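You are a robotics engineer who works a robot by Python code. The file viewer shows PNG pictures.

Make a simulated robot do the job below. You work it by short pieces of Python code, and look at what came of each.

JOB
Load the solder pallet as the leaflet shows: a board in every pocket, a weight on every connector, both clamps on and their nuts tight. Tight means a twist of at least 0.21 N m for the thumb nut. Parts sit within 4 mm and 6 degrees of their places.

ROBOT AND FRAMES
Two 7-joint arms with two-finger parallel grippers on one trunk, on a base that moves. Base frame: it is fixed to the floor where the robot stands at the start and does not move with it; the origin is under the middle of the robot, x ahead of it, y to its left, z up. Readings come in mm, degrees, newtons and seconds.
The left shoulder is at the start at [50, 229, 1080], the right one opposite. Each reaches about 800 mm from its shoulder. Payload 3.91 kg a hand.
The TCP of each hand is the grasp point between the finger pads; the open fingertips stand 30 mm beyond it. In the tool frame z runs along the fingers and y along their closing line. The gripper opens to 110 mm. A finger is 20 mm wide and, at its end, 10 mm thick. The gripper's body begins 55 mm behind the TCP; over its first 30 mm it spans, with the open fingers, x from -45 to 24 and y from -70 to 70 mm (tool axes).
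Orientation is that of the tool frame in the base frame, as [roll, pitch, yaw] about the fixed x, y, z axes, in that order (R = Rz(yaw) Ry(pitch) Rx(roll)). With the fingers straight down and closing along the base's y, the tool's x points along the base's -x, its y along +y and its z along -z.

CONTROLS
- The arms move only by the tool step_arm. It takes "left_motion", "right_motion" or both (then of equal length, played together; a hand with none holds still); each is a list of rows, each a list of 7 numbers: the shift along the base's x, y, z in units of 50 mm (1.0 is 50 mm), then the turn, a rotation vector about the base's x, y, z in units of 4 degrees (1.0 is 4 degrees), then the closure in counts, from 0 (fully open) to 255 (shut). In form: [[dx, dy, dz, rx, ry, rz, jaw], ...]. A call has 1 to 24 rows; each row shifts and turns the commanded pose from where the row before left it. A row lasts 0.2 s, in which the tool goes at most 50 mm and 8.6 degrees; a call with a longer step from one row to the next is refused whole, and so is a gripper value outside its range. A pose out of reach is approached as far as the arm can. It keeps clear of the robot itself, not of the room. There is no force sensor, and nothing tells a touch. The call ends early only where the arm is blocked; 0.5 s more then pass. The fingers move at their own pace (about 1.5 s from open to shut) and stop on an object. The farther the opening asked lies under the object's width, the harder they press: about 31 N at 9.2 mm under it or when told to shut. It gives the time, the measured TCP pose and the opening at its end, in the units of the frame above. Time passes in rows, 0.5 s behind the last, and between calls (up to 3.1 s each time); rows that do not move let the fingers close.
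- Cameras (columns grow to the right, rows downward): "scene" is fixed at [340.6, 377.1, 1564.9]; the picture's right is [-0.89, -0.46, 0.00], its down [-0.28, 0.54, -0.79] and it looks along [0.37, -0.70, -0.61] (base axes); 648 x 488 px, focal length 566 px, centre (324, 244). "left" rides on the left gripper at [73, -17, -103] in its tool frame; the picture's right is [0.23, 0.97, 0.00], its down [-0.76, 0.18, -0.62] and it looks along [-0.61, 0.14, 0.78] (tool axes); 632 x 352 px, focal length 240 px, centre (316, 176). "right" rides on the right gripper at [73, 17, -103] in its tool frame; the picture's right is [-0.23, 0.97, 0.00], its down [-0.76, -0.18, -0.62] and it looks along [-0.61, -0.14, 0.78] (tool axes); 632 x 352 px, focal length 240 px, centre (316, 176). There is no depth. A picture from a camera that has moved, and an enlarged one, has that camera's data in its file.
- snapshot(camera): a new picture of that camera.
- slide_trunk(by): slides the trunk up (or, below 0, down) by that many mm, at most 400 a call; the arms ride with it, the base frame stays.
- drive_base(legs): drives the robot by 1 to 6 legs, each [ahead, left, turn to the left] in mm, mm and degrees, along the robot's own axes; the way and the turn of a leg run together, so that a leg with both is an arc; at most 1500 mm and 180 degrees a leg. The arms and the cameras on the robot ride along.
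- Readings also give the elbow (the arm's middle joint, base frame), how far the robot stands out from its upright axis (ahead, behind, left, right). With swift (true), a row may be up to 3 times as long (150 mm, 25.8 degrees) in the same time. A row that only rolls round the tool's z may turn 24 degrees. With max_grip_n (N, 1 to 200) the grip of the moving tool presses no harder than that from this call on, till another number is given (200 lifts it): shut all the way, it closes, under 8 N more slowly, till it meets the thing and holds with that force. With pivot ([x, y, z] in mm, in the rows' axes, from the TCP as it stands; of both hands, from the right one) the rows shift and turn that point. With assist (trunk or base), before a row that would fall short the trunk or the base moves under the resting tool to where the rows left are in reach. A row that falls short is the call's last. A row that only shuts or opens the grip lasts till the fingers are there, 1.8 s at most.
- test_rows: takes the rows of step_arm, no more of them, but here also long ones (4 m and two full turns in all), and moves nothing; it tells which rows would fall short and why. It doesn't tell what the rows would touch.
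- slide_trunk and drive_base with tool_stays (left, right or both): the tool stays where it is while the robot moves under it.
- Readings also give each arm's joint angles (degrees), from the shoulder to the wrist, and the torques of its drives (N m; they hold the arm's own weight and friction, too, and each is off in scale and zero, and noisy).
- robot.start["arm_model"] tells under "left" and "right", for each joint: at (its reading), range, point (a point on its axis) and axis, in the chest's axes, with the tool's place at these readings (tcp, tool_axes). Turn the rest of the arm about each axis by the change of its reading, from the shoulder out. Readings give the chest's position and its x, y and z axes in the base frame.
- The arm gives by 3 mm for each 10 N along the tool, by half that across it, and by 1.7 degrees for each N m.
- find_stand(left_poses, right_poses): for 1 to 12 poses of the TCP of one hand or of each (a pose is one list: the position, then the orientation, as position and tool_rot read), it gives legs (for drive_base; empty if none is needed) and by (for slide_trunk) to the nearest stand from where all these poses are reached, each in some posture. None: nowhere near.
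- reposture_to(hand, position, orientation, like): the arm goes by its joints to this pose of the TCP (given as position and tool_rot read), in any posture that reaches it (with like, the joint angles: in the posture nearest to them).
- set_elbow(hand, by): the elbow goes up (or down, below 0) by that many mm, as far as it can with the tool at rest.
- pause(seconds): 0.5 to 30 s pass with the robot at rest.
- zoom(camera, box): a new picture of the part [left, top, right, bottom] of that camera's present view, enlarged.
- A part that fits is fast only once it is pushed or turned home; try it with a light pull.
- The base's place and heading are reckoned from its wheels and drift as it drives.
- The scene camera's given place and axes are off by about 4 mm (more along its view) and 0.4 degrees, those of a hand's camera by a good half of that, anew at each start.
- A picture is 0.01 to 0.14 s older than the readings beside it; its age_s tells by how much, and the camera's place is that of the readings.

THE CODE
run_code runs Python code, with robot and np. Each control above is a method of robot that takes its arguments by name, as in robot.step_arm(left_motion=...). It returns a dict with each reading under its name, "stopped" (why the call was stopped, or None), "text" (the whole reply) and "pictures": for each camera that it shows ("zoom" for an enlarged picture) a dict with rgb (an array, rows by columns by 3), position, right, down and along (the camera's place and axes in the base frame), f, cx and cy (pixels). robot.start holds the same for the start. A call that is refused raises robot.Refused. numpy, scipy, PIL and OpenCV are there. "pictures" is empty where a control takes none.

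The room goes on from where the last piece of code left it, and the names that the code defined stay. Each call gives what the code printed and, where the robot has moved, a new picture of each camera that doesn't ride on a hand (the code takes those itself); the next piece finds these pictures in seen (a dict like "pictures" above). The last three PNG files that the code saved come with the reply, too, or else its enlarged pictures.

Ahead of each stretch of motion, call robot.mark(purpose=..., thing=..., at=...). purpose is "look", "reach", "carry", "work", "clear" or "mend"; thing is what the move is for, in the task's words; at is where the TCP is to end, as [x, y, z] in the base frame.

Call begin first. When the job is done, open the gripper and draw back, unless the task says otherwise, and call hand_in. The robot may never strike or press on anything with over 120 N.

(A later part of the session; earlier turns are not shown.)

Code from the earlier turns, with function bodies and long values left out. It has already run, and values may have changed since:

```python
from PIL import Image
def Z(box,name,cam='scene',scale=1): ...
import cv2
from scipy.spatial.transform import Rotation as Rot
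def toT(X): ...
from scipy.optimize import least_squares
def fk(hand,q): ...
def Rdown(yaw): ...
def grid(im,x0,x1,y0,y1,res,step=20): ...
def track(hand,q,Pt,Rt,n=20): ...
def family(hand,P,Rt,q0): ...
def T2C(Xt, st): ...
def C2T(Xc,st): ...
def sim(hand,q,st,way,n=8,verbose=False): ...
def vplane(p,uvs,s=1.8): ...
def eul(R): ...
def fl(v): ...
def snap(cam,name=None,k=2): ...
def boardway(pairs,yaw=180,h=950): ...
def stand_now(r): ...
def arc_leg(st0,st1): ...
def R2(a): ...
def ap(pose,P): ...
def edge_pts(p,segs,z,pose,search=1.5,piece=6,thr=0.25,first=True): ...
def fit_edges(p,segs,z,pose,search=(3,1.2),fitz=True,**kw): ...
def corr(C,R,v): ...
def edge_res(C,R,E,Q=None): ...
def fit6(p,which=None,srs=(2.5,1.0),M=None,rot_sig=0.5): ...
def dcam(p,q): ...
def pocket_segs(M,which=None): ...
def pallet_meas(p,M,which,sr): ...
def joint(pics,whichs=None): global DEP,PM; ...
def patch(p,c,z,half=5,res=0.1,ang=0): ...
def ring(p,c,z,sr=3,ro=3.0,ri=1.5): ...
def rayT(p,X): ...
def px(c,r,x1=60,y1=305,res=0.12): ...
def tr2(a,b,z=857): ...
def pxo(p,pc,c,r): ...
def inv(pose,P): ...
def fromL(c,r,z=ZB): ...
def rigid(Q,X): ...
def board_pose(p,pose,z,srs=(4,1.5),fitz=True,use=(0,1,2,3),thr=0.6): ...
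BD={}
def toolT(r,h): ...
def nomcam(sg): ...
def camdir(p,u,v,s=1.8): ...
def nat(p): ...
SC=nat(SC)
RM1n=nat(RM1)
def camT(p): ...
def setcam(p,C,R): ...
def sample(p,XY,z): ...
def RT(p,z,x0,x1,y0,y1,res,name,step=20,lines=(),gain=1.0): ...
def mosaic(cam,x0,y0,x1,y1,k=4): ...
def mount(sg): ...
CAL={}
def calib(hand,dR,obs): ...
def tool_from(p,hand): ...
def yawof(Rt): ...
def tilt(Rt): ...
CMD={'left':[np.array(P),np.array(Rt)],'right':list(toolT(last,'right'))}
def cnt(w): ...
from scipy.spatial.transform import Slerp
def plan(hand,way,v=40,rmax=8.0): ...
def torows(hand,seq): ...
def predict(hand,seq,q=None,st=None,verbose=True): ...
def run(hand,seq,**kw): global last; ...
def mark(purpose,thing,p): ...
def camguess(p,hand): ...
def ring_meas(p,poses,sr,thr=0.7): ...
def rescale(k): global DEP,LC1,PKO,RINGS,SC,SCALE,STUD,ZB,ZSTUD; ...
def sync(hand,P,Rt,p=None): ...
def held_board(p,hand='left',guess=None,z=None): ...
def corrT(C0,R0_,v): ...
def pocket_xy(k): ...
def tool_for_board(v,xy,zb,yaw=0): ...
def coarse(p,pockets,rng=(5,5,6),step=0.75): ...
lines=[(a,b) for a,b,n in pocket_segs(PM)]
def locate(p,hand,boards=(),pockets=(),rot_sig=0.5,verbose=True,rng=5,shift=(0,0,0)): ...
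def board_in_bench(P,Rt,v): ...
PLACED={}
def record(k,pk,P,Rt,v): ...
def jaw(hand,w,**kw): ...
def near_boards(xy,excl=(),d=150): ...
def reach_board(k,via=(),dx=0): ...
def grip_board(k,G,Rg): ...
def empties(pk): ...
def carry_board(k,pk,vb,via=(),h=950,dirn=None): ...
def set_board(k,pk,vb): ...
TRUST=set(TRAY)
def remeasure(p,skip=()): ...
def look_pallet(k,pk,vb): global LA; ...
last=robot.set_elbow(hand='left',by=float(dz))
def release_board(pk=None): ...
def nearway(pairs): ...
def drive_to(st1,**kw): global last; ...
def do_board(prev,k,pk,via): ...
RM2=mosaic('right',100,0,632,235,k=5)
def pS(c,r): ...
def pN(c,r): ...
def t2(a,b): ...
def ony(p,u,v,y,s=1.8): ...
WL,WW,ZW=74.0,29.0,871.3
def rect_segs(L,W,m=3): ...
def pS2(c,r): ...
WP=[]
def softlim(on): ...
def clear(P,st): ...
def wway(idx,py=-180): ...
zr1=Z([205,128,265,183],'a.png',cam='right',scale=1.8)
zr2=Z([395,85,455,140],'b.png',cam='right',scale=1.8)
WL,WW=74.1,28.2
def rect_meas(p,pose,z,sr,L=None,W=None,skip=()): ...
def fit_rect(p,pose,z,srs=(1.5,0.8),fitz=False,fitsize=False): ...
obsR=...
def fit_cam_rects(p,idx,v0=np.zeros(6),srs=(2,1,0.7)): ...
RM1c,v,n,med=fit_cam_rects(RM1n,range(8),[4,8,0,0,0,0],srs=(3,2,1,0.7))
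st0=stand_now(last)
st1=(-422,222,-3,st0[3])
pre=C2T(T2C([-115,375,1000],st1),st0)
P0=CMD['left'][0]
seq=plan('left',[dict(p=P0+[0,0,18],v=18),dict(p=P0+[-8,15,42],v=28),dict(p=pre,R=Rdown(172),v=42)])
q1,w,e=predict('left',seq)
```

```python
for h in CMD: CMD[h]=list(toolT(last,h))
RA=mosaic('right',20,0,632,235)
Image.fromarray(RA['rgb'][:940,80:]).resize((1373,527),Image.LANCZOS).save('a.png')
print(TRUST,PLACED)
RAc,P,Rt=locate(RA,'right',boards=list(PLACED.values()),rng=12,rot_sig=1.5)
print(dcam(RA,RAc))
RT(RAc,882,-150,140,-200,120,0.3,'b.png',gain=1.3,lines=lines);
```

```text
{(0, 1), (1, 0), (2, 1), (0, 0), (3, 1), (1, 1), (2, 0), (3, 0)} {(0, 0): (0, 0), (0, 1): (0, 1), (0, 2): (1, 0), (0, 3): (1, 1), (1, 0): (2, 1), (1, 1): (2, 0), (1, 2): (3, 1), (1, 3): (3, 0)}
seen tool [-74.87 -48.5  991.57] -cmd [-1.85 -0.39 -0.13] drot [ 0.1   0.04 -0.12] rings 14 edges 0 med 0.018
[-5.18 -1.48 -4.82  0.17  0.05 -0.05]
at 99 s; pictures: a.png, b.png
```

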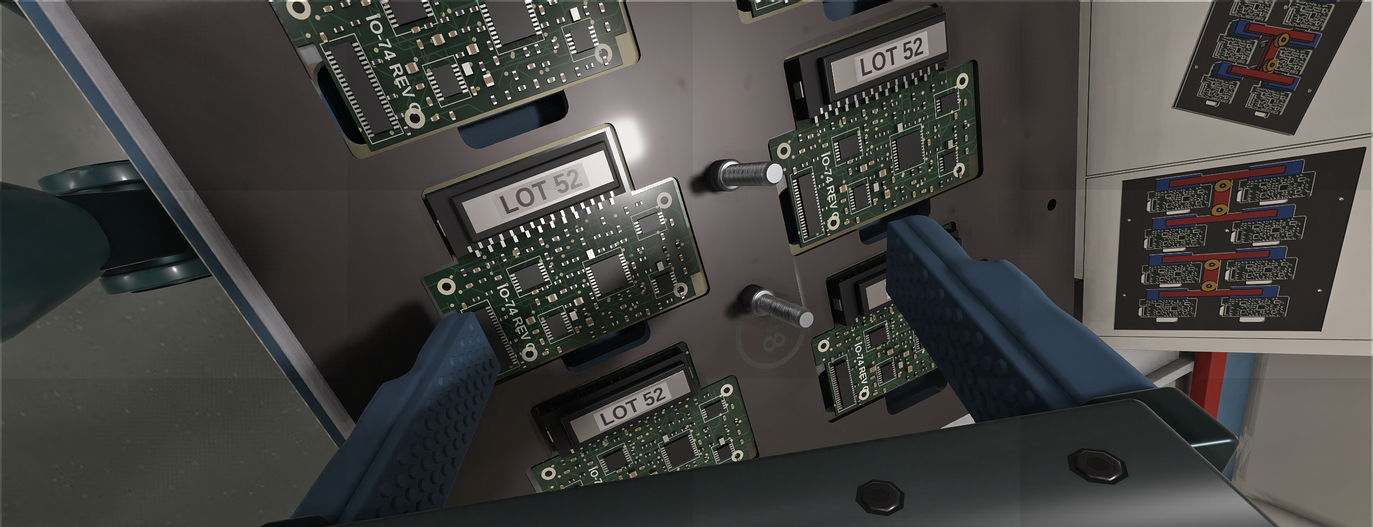

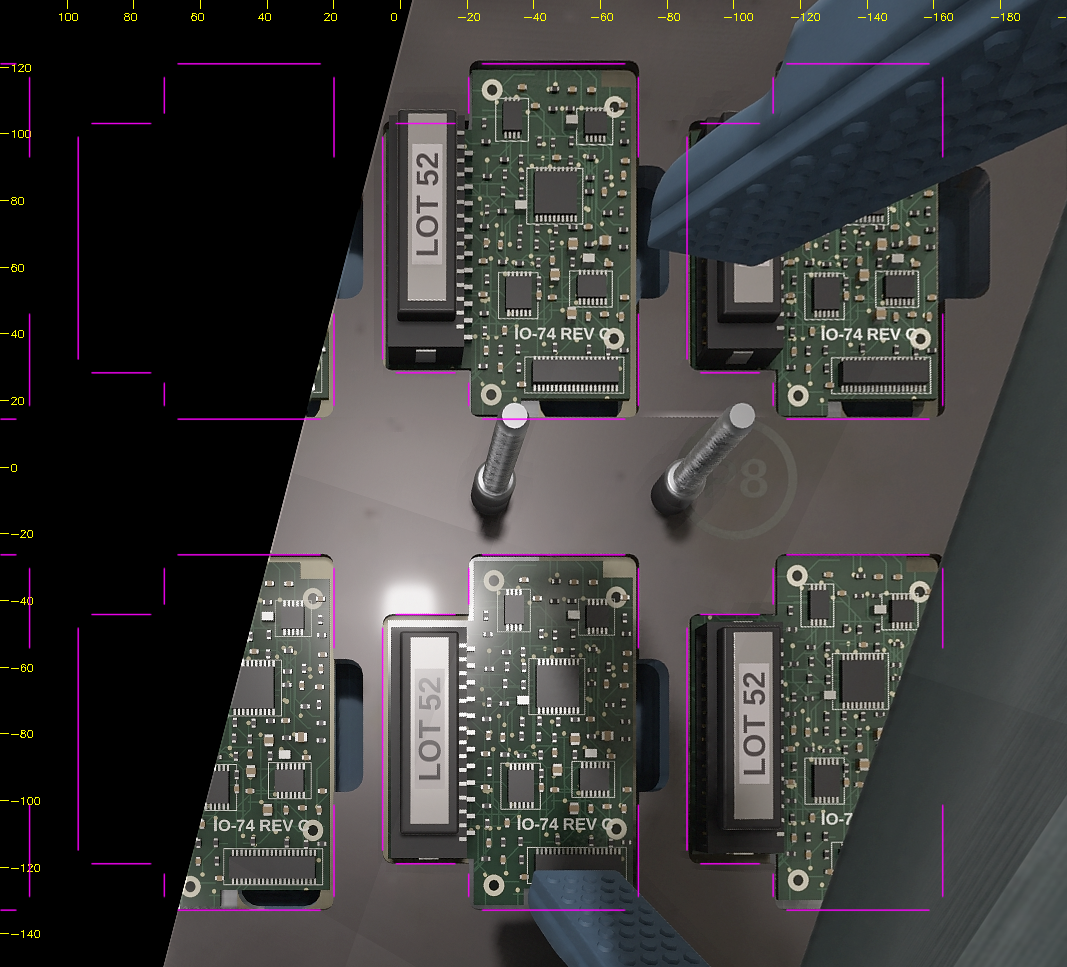

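```python
zl1=Z([505,55,632,160],'a.png',cam='right',scale=2)
RT(SC,883,-180,180,-130,130,0.4,'b.png');
```

```text
at 99 s; pictures: a.png, b.png
```

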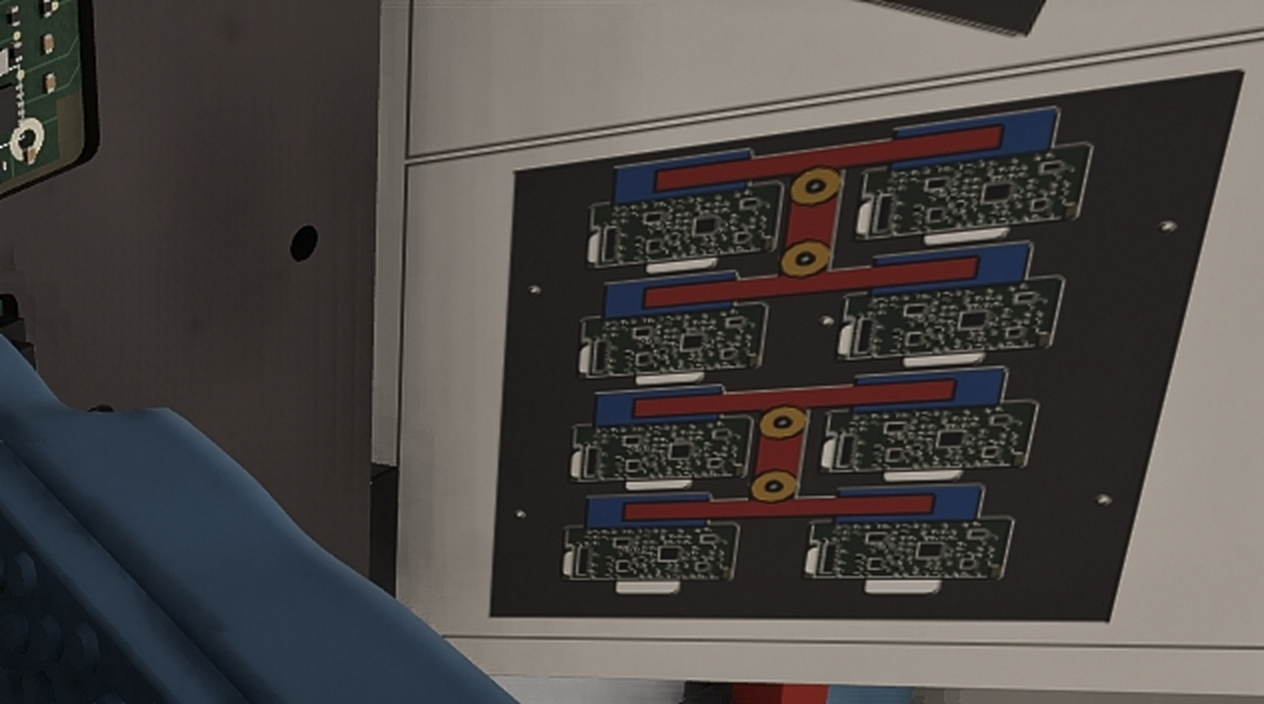

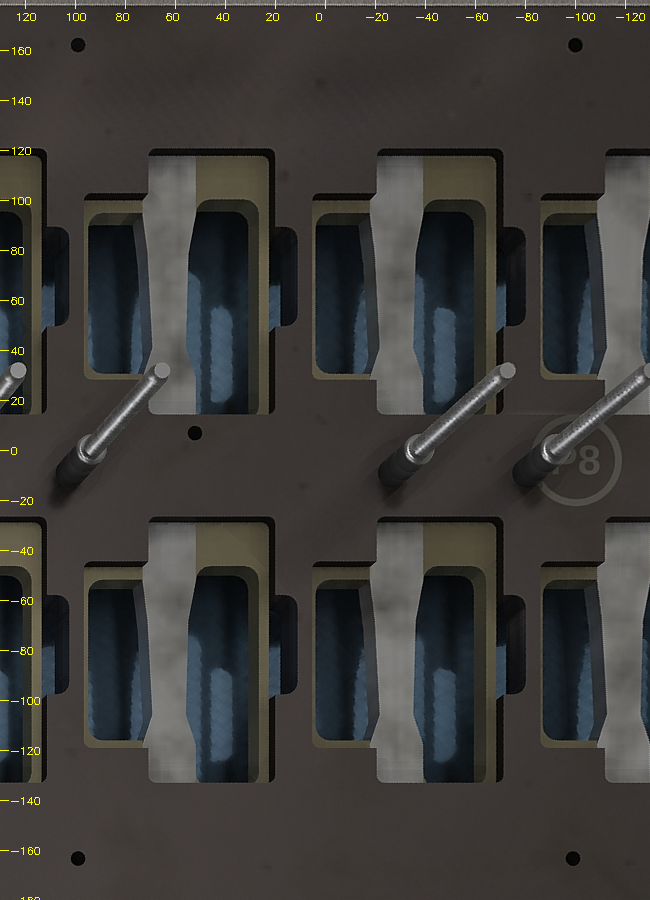

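```python
HOLES=np.array([[162.0,98.8],[162.0,-100.0],[-163.2,98.8],[-163.2,-99.2]])
src=np.array([[1169,226],[1104,499],[535,289],[521,514]],np.float32)
res=0.3
dst=np.array([[(200-h[1])/res,(150-h[0])/res] for h in HOLES],np.float32)
big=np.array(Image.fromarray(zl1['rgb']).resize((1264,704),Image.LANCZOS))
im=cv2.warpPerspective(big,cv2.getPerspectiveTransform(src,dst),(int(380/res),int(300/res)),flags=cv2.INTER_CUBIC)
Image.fromarray(grid((255*(im/255.)**0.7).astype(np.uint8),-150,150,-180,200,res,10)).save('a.png')
k=PLACED[(1,2)]; print(BD[k])
RT(RAc,881.5+8.65,-125,-35,-30,15,0.1,'b.png',5,gain=2.2);RT(RAc,881.5+13.6,-125,-35,-30,15,0.1,'c.png',5,gain=2.2);
```

```text
[-80.26  -8.22  -0.01]
at 99 s; pictures: a.png, b.png, c.png
```

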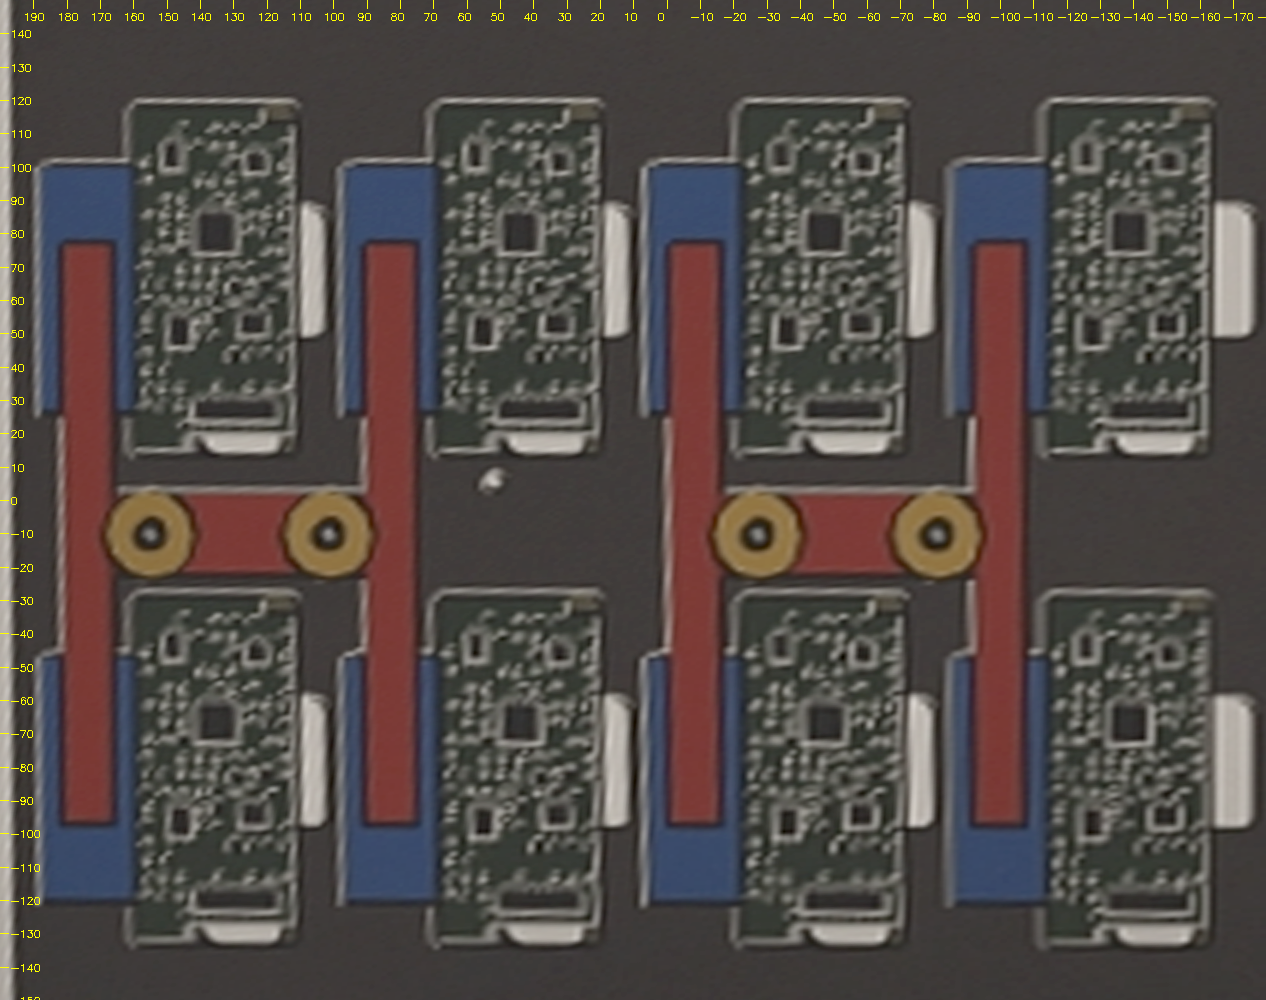

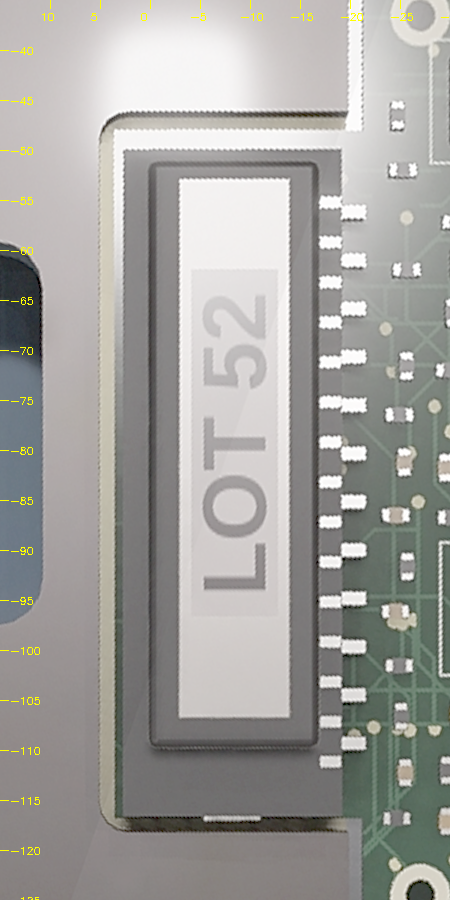

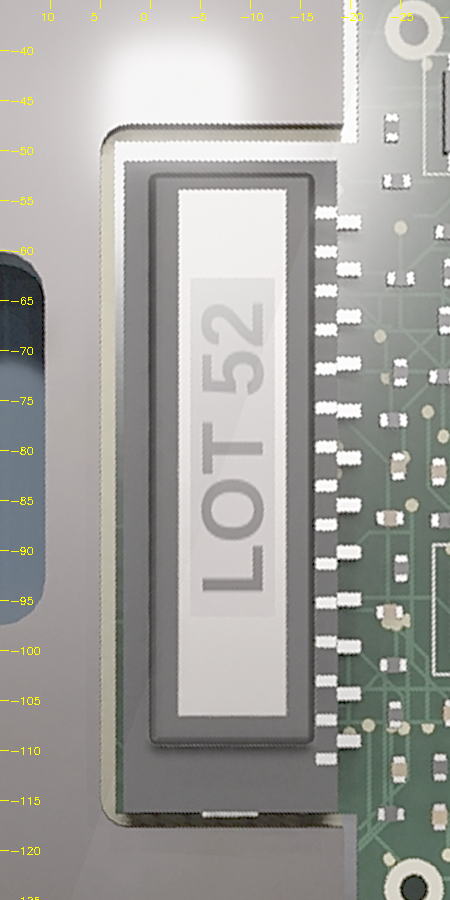

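```python
Rtool=CMD['right'][1]
dRr=Rot.from_rotvec(Rtool.T@np.radians([0.19,0,0.1])).as_matrix()
calib('right',dRr,obsR)
P,Rt=tool_from(RAc,'right'); sync('right',P,Rt)
WX=-3.05
def reach_weight(i,way0,h=12):
    w_=WP[i]; G=np.r_[w_[:2],ZWG]; Rg=Rdown(w_[2]-180)
    mark('reach','weight',G)
    d=G-np.array(way0[-1]['p']); d[2]=0; u=d/np.linalg.norm(d)
    way=way0+[dict(p=G-u*15+[0,0,48],R=Rg,v=42,w=41),dict(p=G+[0,0,h+12],v=24),dict(p=G+[0,0,h],v=12)]
    seq=plan('right',way); softlim(True); q,w,e=predict('right',seq); softlim(False)
    return seq,G,Rg,w,e
ZWG=893.0
seq,G,Rg,w,e=reach_weight(4,[dict(p=[-60,-170,985],R=Rdown(-97),w=41,v=35)],h=18)
print(len(seq)); assert w.min()>15 and e<3
run('right',seq)
RA=mosaic('right',60,0,632,235)
Image.fromarray(RA['rgb'][:940,240:]).resize((1373,564),Image.LANCZOS).save('a.png')
zr3=Z([255,120,315,175],'b.png',cam='right',scale=1.8)
zr4=Z([320,100,380,155],'c.png',cam='right',scale=1.8)
```

```text
mount [ 69.35  12.86 -99.8 ] [-0.22 -0.02  0.59 -0.09 -0.44  0.04  0.08  0.08]
pred clear(cab,wall,tab) [555.  47. 108.] err 0.0 q [  30.   53.  -21.   65. -124.   89.  -95.] elbow [-295. -284. 1118.]
10
right cmd [  -5.36 -361.53  911.  ] read-cmd [ 0.62 -0.68 -1.3 ] [-0.1   0.01  0.1 ] w 41.6 q [  30.   53.  -22.   65. -124.   88.  -95.] el [-297. -282. 1120.] t 101.3 chest 1275.3
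at 101 s; pictures: scene, a.png, b.png, c.png
```

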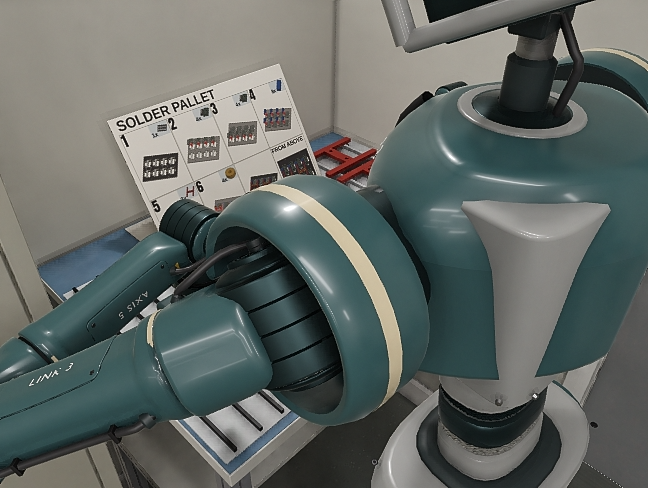

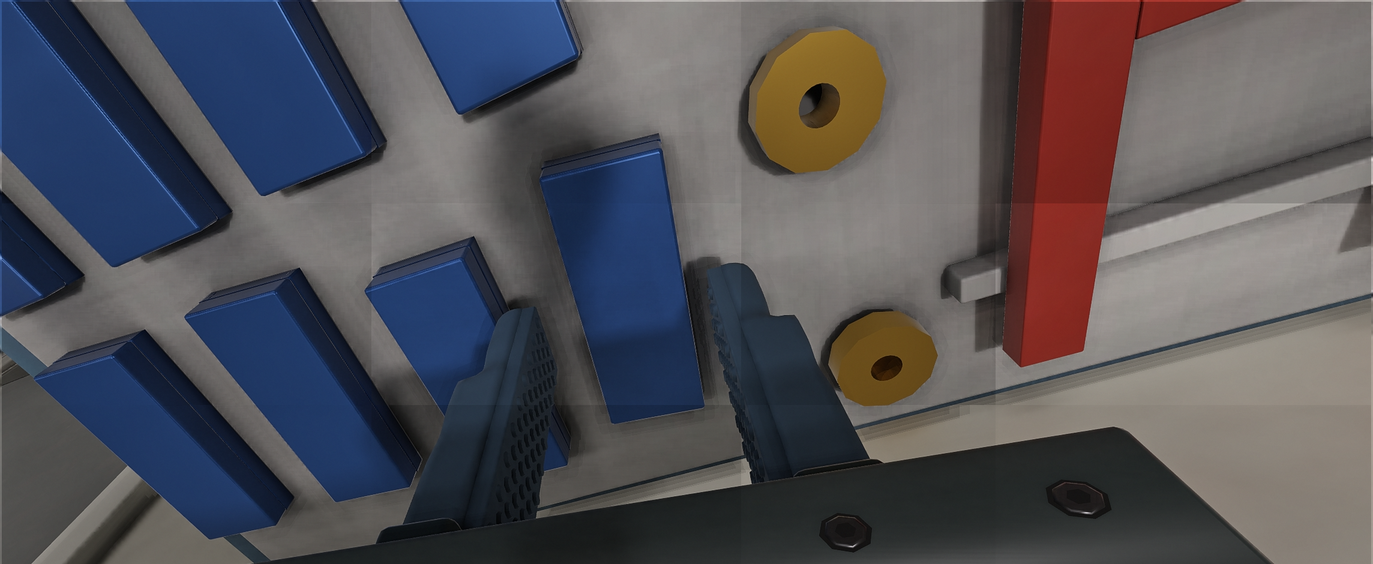

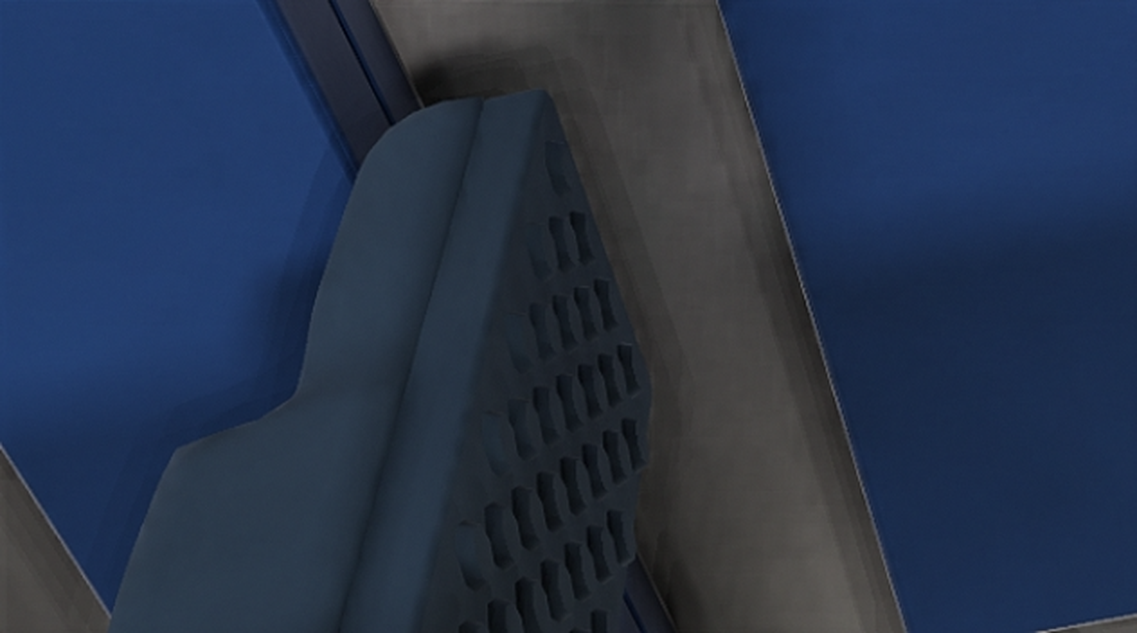

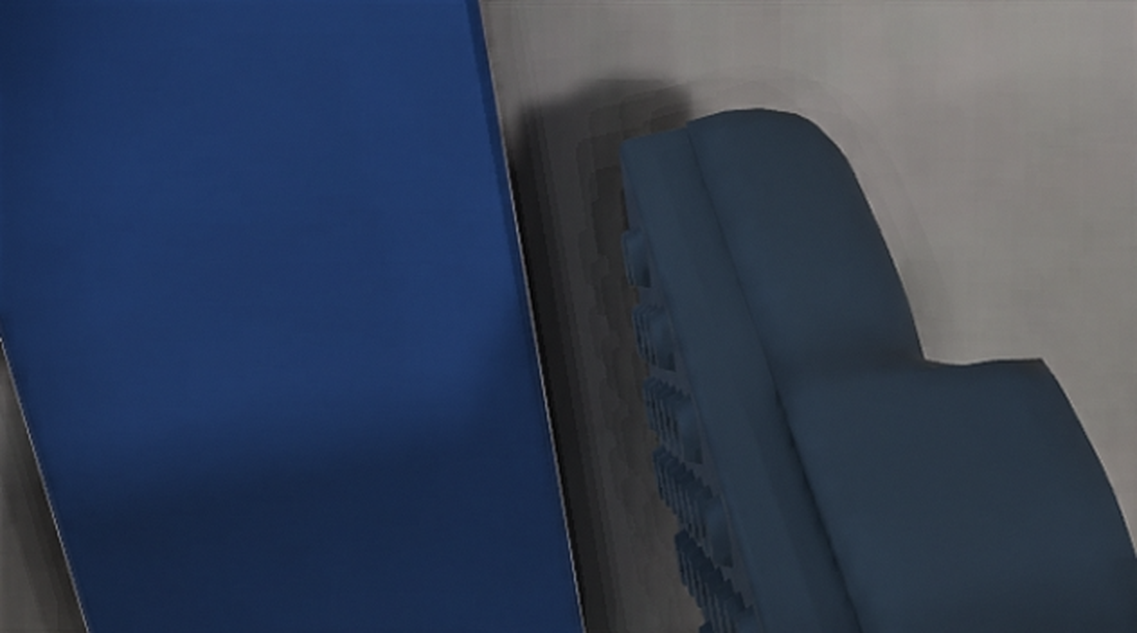

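```python
obs2=[(d,X[0],np.sign(X[1]),110.0) for d,X in obsR]+[(camdir(zr3,548,87),10,-1,41.1),(camdir(zr3,653,380),-10,-1,41.1),(camdir(zr4,620,142),10,1,41.1)]
Rc=CAL['right'][1]
def f(v):
    o=[]
    for d,x,sg,w_ in obs2:
        D=Rot.from_rotvec([0,0,np.radians(v[5])]).as_matrix()@Rc@d; o.append((v[:3]+D*(30-v[2])/D[2])[:2]-[x*v[4],sg*(w_/2+v[3])])
    return np.concatenate(o)
r=least_squares(f,[70,13,-101,0,1,0]); print(r.x,r.fun)
CAL['right']=(r.x[:3],Rc)
def locate_w(p,idx,verbose=True):
    p=camguess(p,'right'); q,v,n,med=fit_cam_rects(p,idx,srs=(3.5,1.5,0.8))
    P,Rt=tool_from(q,'right'); q['med']=med
    if verbose: print('seen tool',P,'-cmd',P-CMD['right'][0],'drot',np.degrees(Rot.from_matrix(Rt@CMD['right'][1].T).as_rotvec()),n,'med',round(med,3))
    return q,P,Rt
WL,WW=74.7,28.1
RAc,P,Rt=locate_w(RA,range(8)); print(dcam(RA,RAc))
RT(RAc,ZW,-190,90,-440,-210,0.25,'a.png',gain=1.3,lines=[(ap(w,a),ap(w,b)) for w in WP for a,b,n in rect_segs(WL,WW,0)]);
```

```text
[  70.51   12.82 -102.14    1.06    0.97   -0.22] [-0.11  0.   -0.25  0.    0.11 -0.07 -0.32  0.05 -0.03 -0.11  0.57  0.1   0.03  0.01]
seen tool [  -6.22 -361.52  908.4 ] -cmd [-0.86  0.01 -2.6 ] drot [-0.03  0.07  0.13] 140 med 0.071
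[-6.14 -0.87 -3.23  0.11 -0.02 -0.02]
at 101 s; pictures: a.png
```

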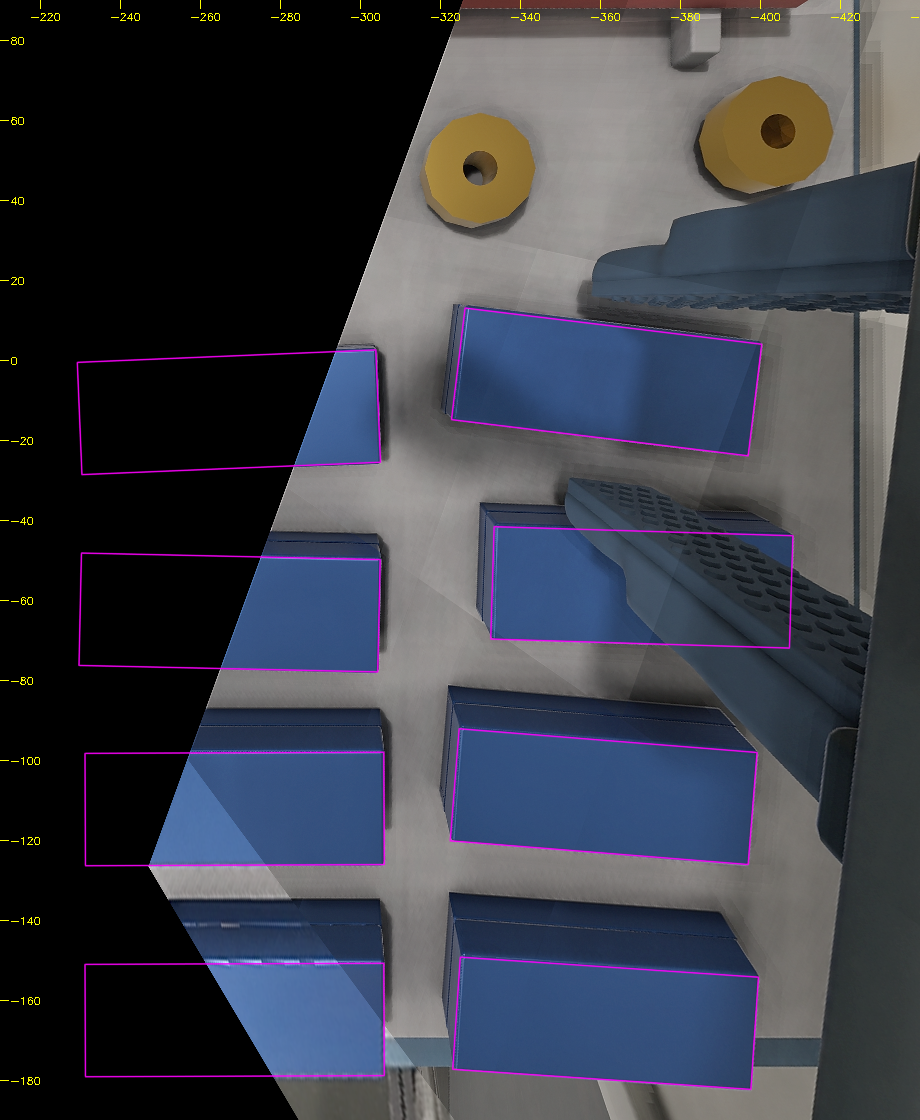

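```python
ZWG=891.0
def toolcam(p,hand='right'):
    """the picture in a frame fixed to the tool: origin TCP, x toward the camera, z up"""
    c,Rc=CAL[hand]; F=Rdown(180); return setcam(p,F@c,F@Rc)
def held_weight(p,guess,z,name=None):
    q=toolcam(p); r=fit_rect(q,guess,z,srs=(2.0,1.0,0.7))
    r2=fit_rect(q,r[0],z,srs=(0.7,),fitz=True)
    if name: RT(q,z,-50,50,-30,30,0.15,name,10,gain=1.4,lines=[(ap(r[0],a),ap(r[0],b)) for a,b,n in rect_segs(WL,WW,0)])
    print('  weight in hand',r[0],'z',round(z,2),'n',r[4],'med',round(r[5],3),'free z',round(r2[1],2))
    return r[0],r[5]
sync('right',P,Rt)
G[2]=ZWG
seq=plan('right',[dict(p=G+[0,0,8],R=Rg,v=10),dict(p=G,v=6)]); seq.append((seq[-1][0],seq[-1][1],255.))
run('right',seq,max_grip_n=25)
RA=mosaic('right',60,0,632,235)
RAc,P,Rt=locate_w(RA,[0,1,2,3,5,6,7])
zw_=ZW-P[2]
hw,med=held_weight(RA,(0,0,0),zw_,'a.png')
```

```text
right cmd [  -5.36 -361.53  891.  ] read-cmd [ 2.77 -2.95  2.7 ] [ 0.11  0.09 -0.2 ] w 29.1 q [  30.   51.  -23.   62. -125.   86.  -95.] el [-290. -284. 1116.] t 103.1 chest 1275.3
seen tool [  -5.19 -361.41  891.09] -cmd [0.17 0.12 0.09] drot [-0.11 -0.03 -0.1 ] 105 med 0.069
  weight in hand [-0.52  0.14  0.67] z -19.79 n 25 med 0.213 free z -19.32
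at 103 s; pictures: scene, a.png
```

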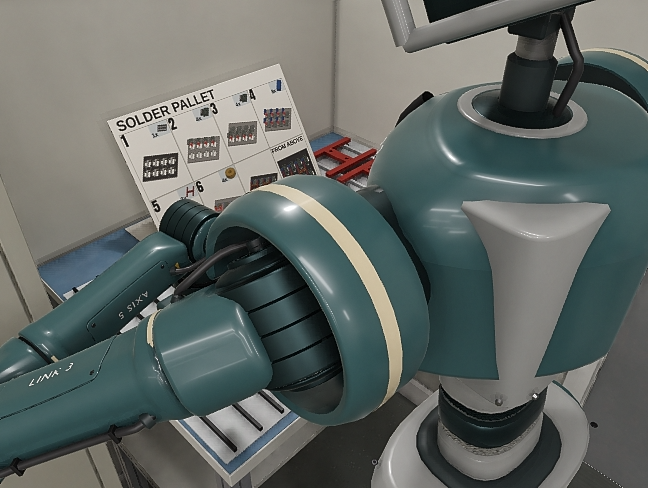

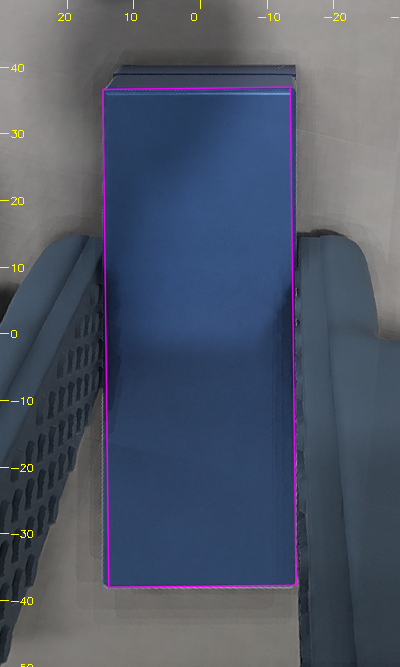

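```python
def held_weight(p,z,name=None):
    q=toolcam(p); x=0.
    for sr in (2.5,1.0):
        E=rect_meas(q,(x,0.3,0),z,sr,skip=(2,3)); res=edge_res(*camT(q),E); N=np.array([e[2][0] for e in E])
        a,b=np.median(res[N>0]),np.median(res[N<0]); x+=(a-b)/2
    if name: RT(q,z,-50,50,-30,30,0.15,name,10,gain=1.4,lines=[(ap((x,0.3,0),a_),ap((x,0.3,0),b_)) for a_,b_,n in rect_segs(WL,WW,0)])
    print('  weight in hand x',round(x,2),'length err',round(a+b,2))
    return x,a+b
hx,_=held_weight(RA,zw_)
sync('right',P,Rt)
ZWT=881.5+13.6+7.6
def weight_goal(pk,hx,zw_):
    b=BD[PLACED[pk]]; Rp=Rdown(-180+b[2]); 
    return np.r_[ap(b,(WX-hx,-0.2)),ZWT-zw_],Rp
def carry_weight(pk,hx,zw_,via,h=955):
    Pp,Rp=weight_goal(pk,hx,zw_); P0,R0_=CMD['right']
    mark('carry','weight',Pp)
    a=np.array(via[0])-P0; a[2]=0; a/=np.linalg.norm(a); u=Pp-np.array(via[-1]); u[2]=0; u/=np.linalg.norm(u)
    pts=[P0+[0,0,18],np.r_[(P0+a*15)[:2],h-12]]+[np.array(v_,float) for v_ in via]+[np.r_[(Pp-u*12)[:2],h-1]]
    Ls=np.r_[0,np.cumsum([np.linalg.norm(pts[i+1]-pts[i]) for i in range(1,len(pts)-1)])]; sl=Slerp([0,Ls[-1]],Rot.from_matrix([R0_,Rp]))
    way=[dict(p=pts[0],v=16),dict(p=pts[1],v=30)]+[dict(p=pts[i+1],R=sl(Ls[i]).as_matrix(),v=42) for i in range(1,len(Ls))]+[dict(p=Pp+[0,0,18],v=18),dict(p=Pp+[0,0,11],v=10)]
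    seq=plan('right',way); softlim(True); q,w,e=predict('right',seq); softlim(False)
    return seq,w,e
seq,w,e=carry_weight((0,0),hx,zw_,[[60,-180,955]]); print(len(seq)); assert w.min()>15 and e<3
run('right',seq)
RA=mosaic('right',60,0,632,235)
Image.fromarray(RA['rgb'][:940,240:]).resize((1373,564),Image.LANCZOS).save('a.png')
RAc,P,Rt=locate(RA,'right',boards=list(PLACED.values()),rng=5)
hx2,_=held_weight(RA,zw_,'b.png')
```

```text
weight in hand x 0.45 length err 1.9
pred clear(cab,wall,tab) [266.  48.  92.] err 0.0 q [  50.    1.  -55.   70. -140.  100.   48.] elbow [-146.  -38. 1084.]
17
right cmd [ 64.64 173.06 933.49] read-cmd [ 3.18 -1.41  2.81] [ 0.1  -0.4   0.04] w 29.1 q [  54.    2.  -63.   68. -133.   96.   51.] el [-133.  -48. 1106.] t 107.0 chest 1276.1
seen tool [ 65.9  171.87 933.44] -cmd [ 1.26 -1.18 -0.06] drot [ 0.05 -0.28 -0.13] rings 7 edges 0 med 0.023
  weight in hand x -0.98 length err -0.39
at 107 s; pictures: scene, a.png, b.png
```

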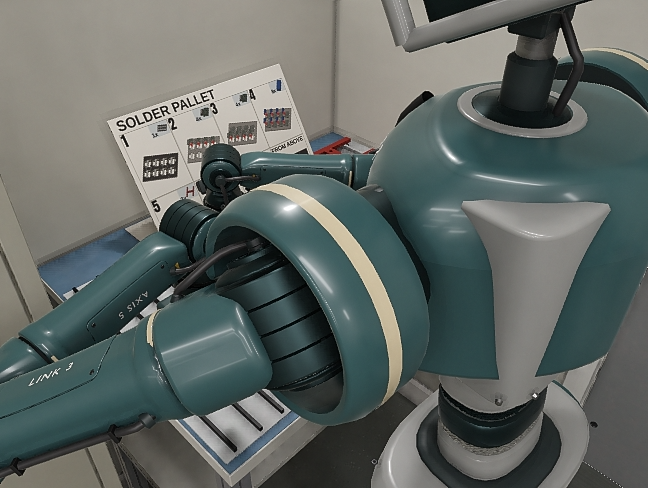

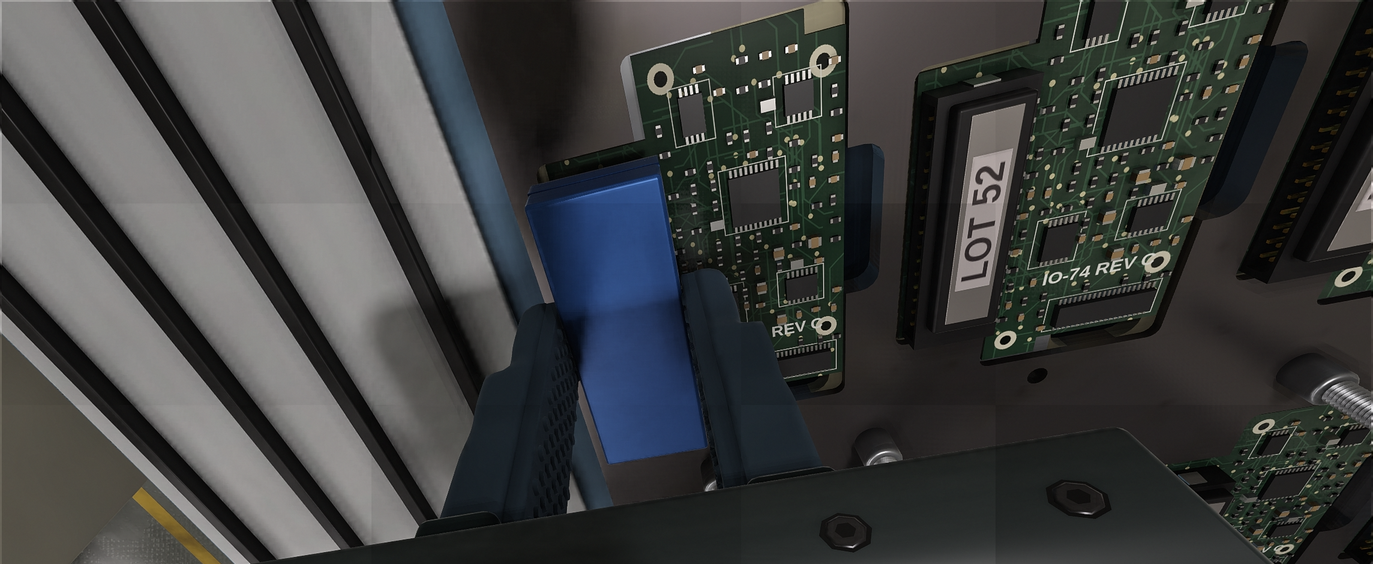

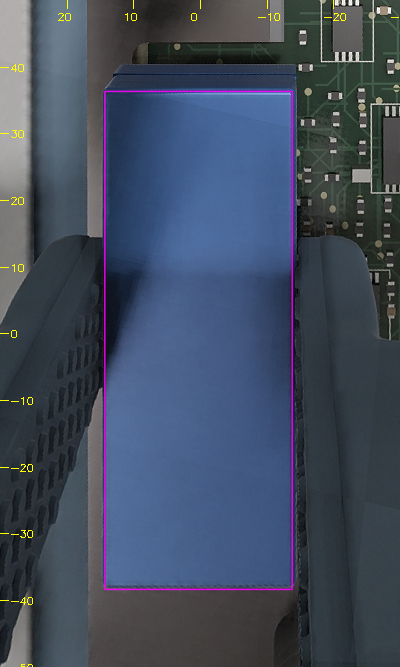

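```python
def held_weight(p,z,name=None):
    q=toolcam(p); x=-0.5
    for sr in (2.5,1.0):
        E=rect_meas(q,(x,0.3,0),z,sr,skip=(0,2,3)); x-=np.median(edge_res(*camT(q),E))
    E=rect_meas(q,(x,0.3,0),z,0.9,skip=(1,2,3)); le=np.median(edge_res(*camT(q),E)) if E else np.nan
    if name: RT(q,z,-50,50,-30,30,0.15,name,10,gain=1.4,lines=[(ap((x,0.3,0),a_),ap((x,0.3,0),b_)) for a_,b_,n in rect_segs(WL,WW,0)])
    print('  weight in hand x',round(x,2),'length err',round(le,2))
    return x,le
hx,_=held_weight(RA,zw_)
sync('right',P,Rt)
Pp,Rp=weight_goal((0,0),hx,zw_)
run('right',plan('right',[dict(p=Pp+[0,0,6],R=Rp,n=1),dict(p=Pp+[0,0,-0.8],n=2)]))
RA=mosaic('right',60,0,632,235)
RAc,P,Rt=locate(RA,'right',boards=list(PLACED.values()),rng=3)
print('goal',Pp,'weight top',P[2]+zw_); held_weight(RA,zw_,'b.png')
Image.fromarray(RA['rgb'][:940,800:1800]).save('a.png')
```

```text
weight in hand x -0.78 length err -0.39
right cmd [ 65.88 173.05 921.69] read-cmd [ 1.54 -0.06  5.11] [-0.4  -0.1   0.04] w 29.1 q [  54.    2.  -63.   67. -133.   95.   50.] el [-139.  -49. 1105.] t 107.8 chest 1276.1
seen tool [ 65.57 172.5  923.56] -cmd [-0.31 -0.55  1.86] drot [-0.26 -0.07 -0.08] rings 7 edges 0 med 0.03
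goal [ 65.88 173.05 922.49] weight top 903.764258458246
  weight in hand x -0.79 length err -0.38
at 108 s; pictures: scene, b.png, a.png
```

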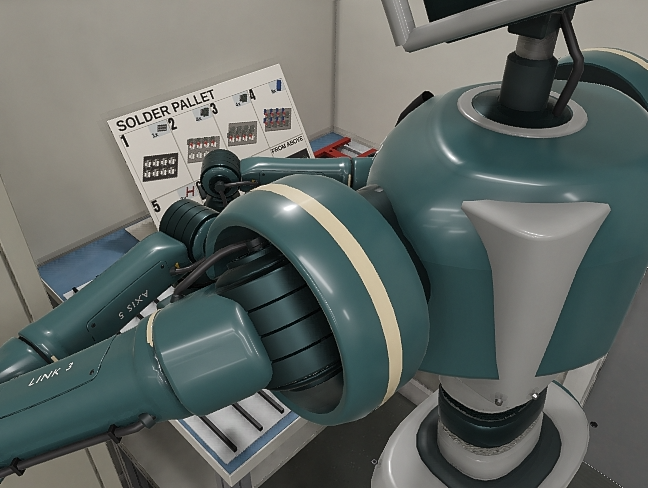

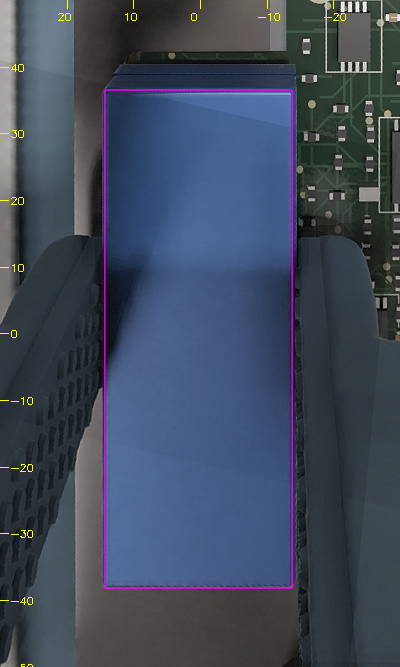

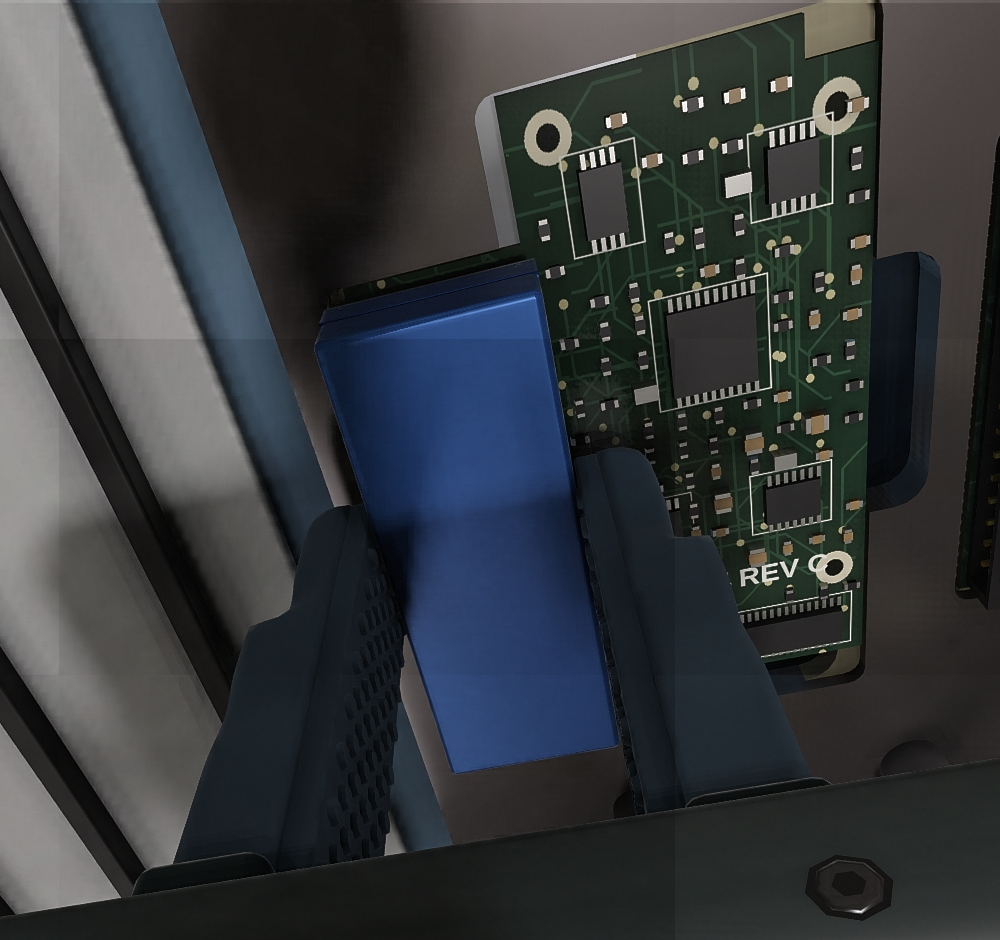

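```python
ZWT=903.6; WLEFT=[0,1,2,3,5,6,7]; WON={}
def release_weight(pk):
    mark('clear','weight',CMD['right'][0]+[0,0,35]); jaw('right',41)
    p=mosaic('right',150,0,560,235); q,P,Rt=locate(p,'right',boards=list(PLACED.values()),rng=3)
    b=BD[PLACED[pk]]; C,R=camT(q)
    g=np.r_[ap(b,(WX,0)),b[2]]; r=fit_rect(q,g,ZWT,srs=(1.5,0.8)); print('  weight on',pk,'off',np.r_[inv(g,r[0][:2]),r[0][2]-g[2]],'med',round(r[5],2))
    WON[pk]=r[0]
    RT(q,ZWT,g[0]-50,g[0]+55,g[1]-70,g[1]+30,0.2,'c.png',10,gain=1.4,lines=[(ap(g,a_),ap(g,b_)) for a_,b_,n in rect_segs(WL,WW,0)])
def go_weight(i,via):
    P0,R0_=CMD['right']; Rg=Rdown(WP[i][2]-180); G=np.r_[WP[i][:2],ZWG]
    a=np.array(via[0])-P0; a[2]=0; a/=np.linalg.norm(a)
    pts=[np.r_[(P0+a*12)[:2],952]]+[np.array(v_,float) for v_ in via]+[G+[0,0,48]]
    Ls=np.r_[0,np.cumsum([np.linalg.norm(pts[k+1]-pts[k]) for k in range(len(pts)-1)])]; sl=Slerp([0,Ls[-1]],Rot.from_matrix([R0_,Rg]))
    way=[dict(p=P0+[0,0,17],v=17),dict(p=pts[0],v=28)]+[dict(p=pts[k],R=sl(Ls[k]).as_matrix(),v=42) for k in range(1,len(pts)-1)]
    seq,G,Rg,w,e=reach_weight(i,way,h=14); assert w.min()>15 and e<3
    run('right',seq)
    return G,Rg
def grip_weight(i,G,Rg):
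    global RA
    RA=mosaic('right',60,0,632,235)
    q,P,Rt=locate_w(RA,WLEFT); assert q['med']<0.16 and np.abs(P-CMD['right'][0]).max()<4.5
    sync('right',P,Rt)
    seq=plan('right',[dict(p=G+[0,0,7],R=Rg,n=1),dict(p=G,n=1)]); seq.append((seq[-1][0],seq[-1][1],255.))
    run('right',seq,max_grip_n=25); WLEFT.remove(i)
    assert 27.5<last['right_gripper_width']<31
    RA=mosaic('right',60,0,632,235); z=ZW-ZWG
    if len(WLEFT)>=2:
        q,P,Rt=locate_w(RA,WLEFT)
        if q['med']<0.12 and abs(P[2]-ZWG)<1.5: z=ZW-P[2]
    hx,le=held_weight(RA,z,'a.png')
    return hx,z
def set_weight(pk,z):
    global RA
    RA=mosaic('right',60,0,632,235)
    q,P,Rt=locate(RA,'right',boards=list(PLACED.values()),rng=5); hx,le=held_weight(RA,z)
    assert q['med']<0.06 and q['n']>=18 and np.abs(P-CMD['right'][0]).max()<4.5 and abs(hx)<3
    sync('right',P,Rt); Pp,Rp=weight_goal(pk,hx,z)
    run('right',plan('right',[dict(p=Pp+[0,0,6.5],R=Rp,n=1),dict(p=Pp+[0,0,-0.6],n=2)]))
    RA=mosaic('right',60,0,632,235)
    q,P,Rt=locate(RA,'right',boards=list(PLACED.values()),rng=3); hx2,le=held_weight(RA,z)
    print('  off goal',P-Pp,'weight top',round(P[2]+z,2))
    Image.fromarray(RA['rgb'][:940,240:]).resize((1144,470),Image.LANCZOS).save('b.png')
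    assert abs(P[2]+z-903.7)<1.0 and np.abs(P-Pp)[:2].max()<1.5 and abs(hx2-hx)<0.5
release_weight((0,0))
G,Rg=go_weight(0,[[60,-170,955]])
hx,zw_=grip_weight(0,G,Rg)
seq,w,e=carry_weight((0,1),hx,zw_,[[60,-170,955]]); assert w.min()>15 and e<3
run('right',seq)
set_weight((0,1),zw_)
```

```text
right cmd [ 65.88 173.05 921.69] read-cmd [2.28 0.26 1.11] [-0.3  -0.1   0.04] w 40.9 q [  54.    2.  -63.   67. -133.   95.   50.] el [-136.  -49. 1103.] t 108.4 chest 1276.0
seen tool [ 65.49 172.27 921.15] -cmd [-0.39 -0.78 -0.55] drot [-0.18 -0.04 -0.06] rings 8 edges 0 med 0.028
  weight on (0, 0) off [-0.68 -1.3  -0.05] med 0.14
pred clear(cab,wall,tab) [266.  79. 102.] err 0.0 q [  44.   65.  -61.   84. -107.   75.  -80.] elbow [-299. -313. 1177.]
right cmd [ -12.95 -267.1   905.  ] read-cmd [0.91 0.06 2.5 ] [ 0.1  -0.1   0.07] w 40.9 q [  45.   64.  -62.   84. -107.   75.  -79.] el [-298. -316. 1181.] t 112.0 chest 1275.4
seen tool [ -13.54 -267.64  903.45] -cmd [-0.59 -0.55 -1.55] drot [ 0.24  0.23 -0.24] 113 med 0.091
right cmd [ -12.95 -267.1   891.  ] read-cmd [2.49 0.33 3.4 ] [-0.28 -0.41  0.47] w 28.9 q [  44.   64.  -62.   83. -108.   73.  -79.] el [-295. -314. 1176.] t 113.6 chest 1275.4
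seen tool [ -13.59 -268.53  890.87] -cmd [-0.63 -1.43 -0.13] drot [ 0.2   0.04 -0.13] 82 med 0.091
  weight in hand x 0.47 length err 0.58
pred clear(cab,wall,tab) [356.  79. 104.] err 0.0 q [  53.   17.  -61.   80. -128.   97.   47.] elbow [-151. -126. 1101.]
right cmd [ 63.89  83.06 934.17] read-cmd [ 1.19 -0.01  2.93] [-0.2  0.3  0.4] w 28.9 q [  53.   16.  -61.   79. -128.   97.   47.] el [-149. -123. 1104.] t 117.2 chest 1274.6
seen tool [ 63.15  83.57 935.77] -cmd [-0.74  0.51  1.6 ] drot [-0.11  0.16  0.37] rings 10 edges 0 med 0.035
  weight in hand x 0.12 length err 0.83
right cmd [ 64.25  83.06 922.57] read-cmd [ 2.48 -0.25  4.43] [-0.2  0.2  0. ] w 28.9 q [  52.   16.  -62.   77. -129.   96.   46.] el [-152. -125. 1100.] t 118.2 chest 1274.7
seen tool [ 63.85  83.12 925.11] -cmd [-0.4   0.05  2.54] drot [-0.15  0.21 -0.05] rings 10 edges 0 med 0.052
  weight in hand x 0.12 length err 0.84
  off goal [-0.4   0.05  1.94] weight top 905.54
Traceback (most recent call last):
  File "code79", line 50, in <module>
    set_weight((0,1),zw_)
    ~~~~~~~~~~^^^^^^^^^^^
  File "code79", line 44, in set_weight
    assert abs(P[2]+z-903.7)<1.0 and np.abs(P-Pp)[:2].max()<1.5 and abs(hx2-hx)<0.5
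           ^^^^^^^^^^^^^^^^^^^^^^^^^^^^^^^^^^^^^^^^^^^^^^^^^^^^^^^^^^^^^^^^^^^^^^^^
AssertionError
at 118 s; pictures: scene, c.png, a.png, b.png
```

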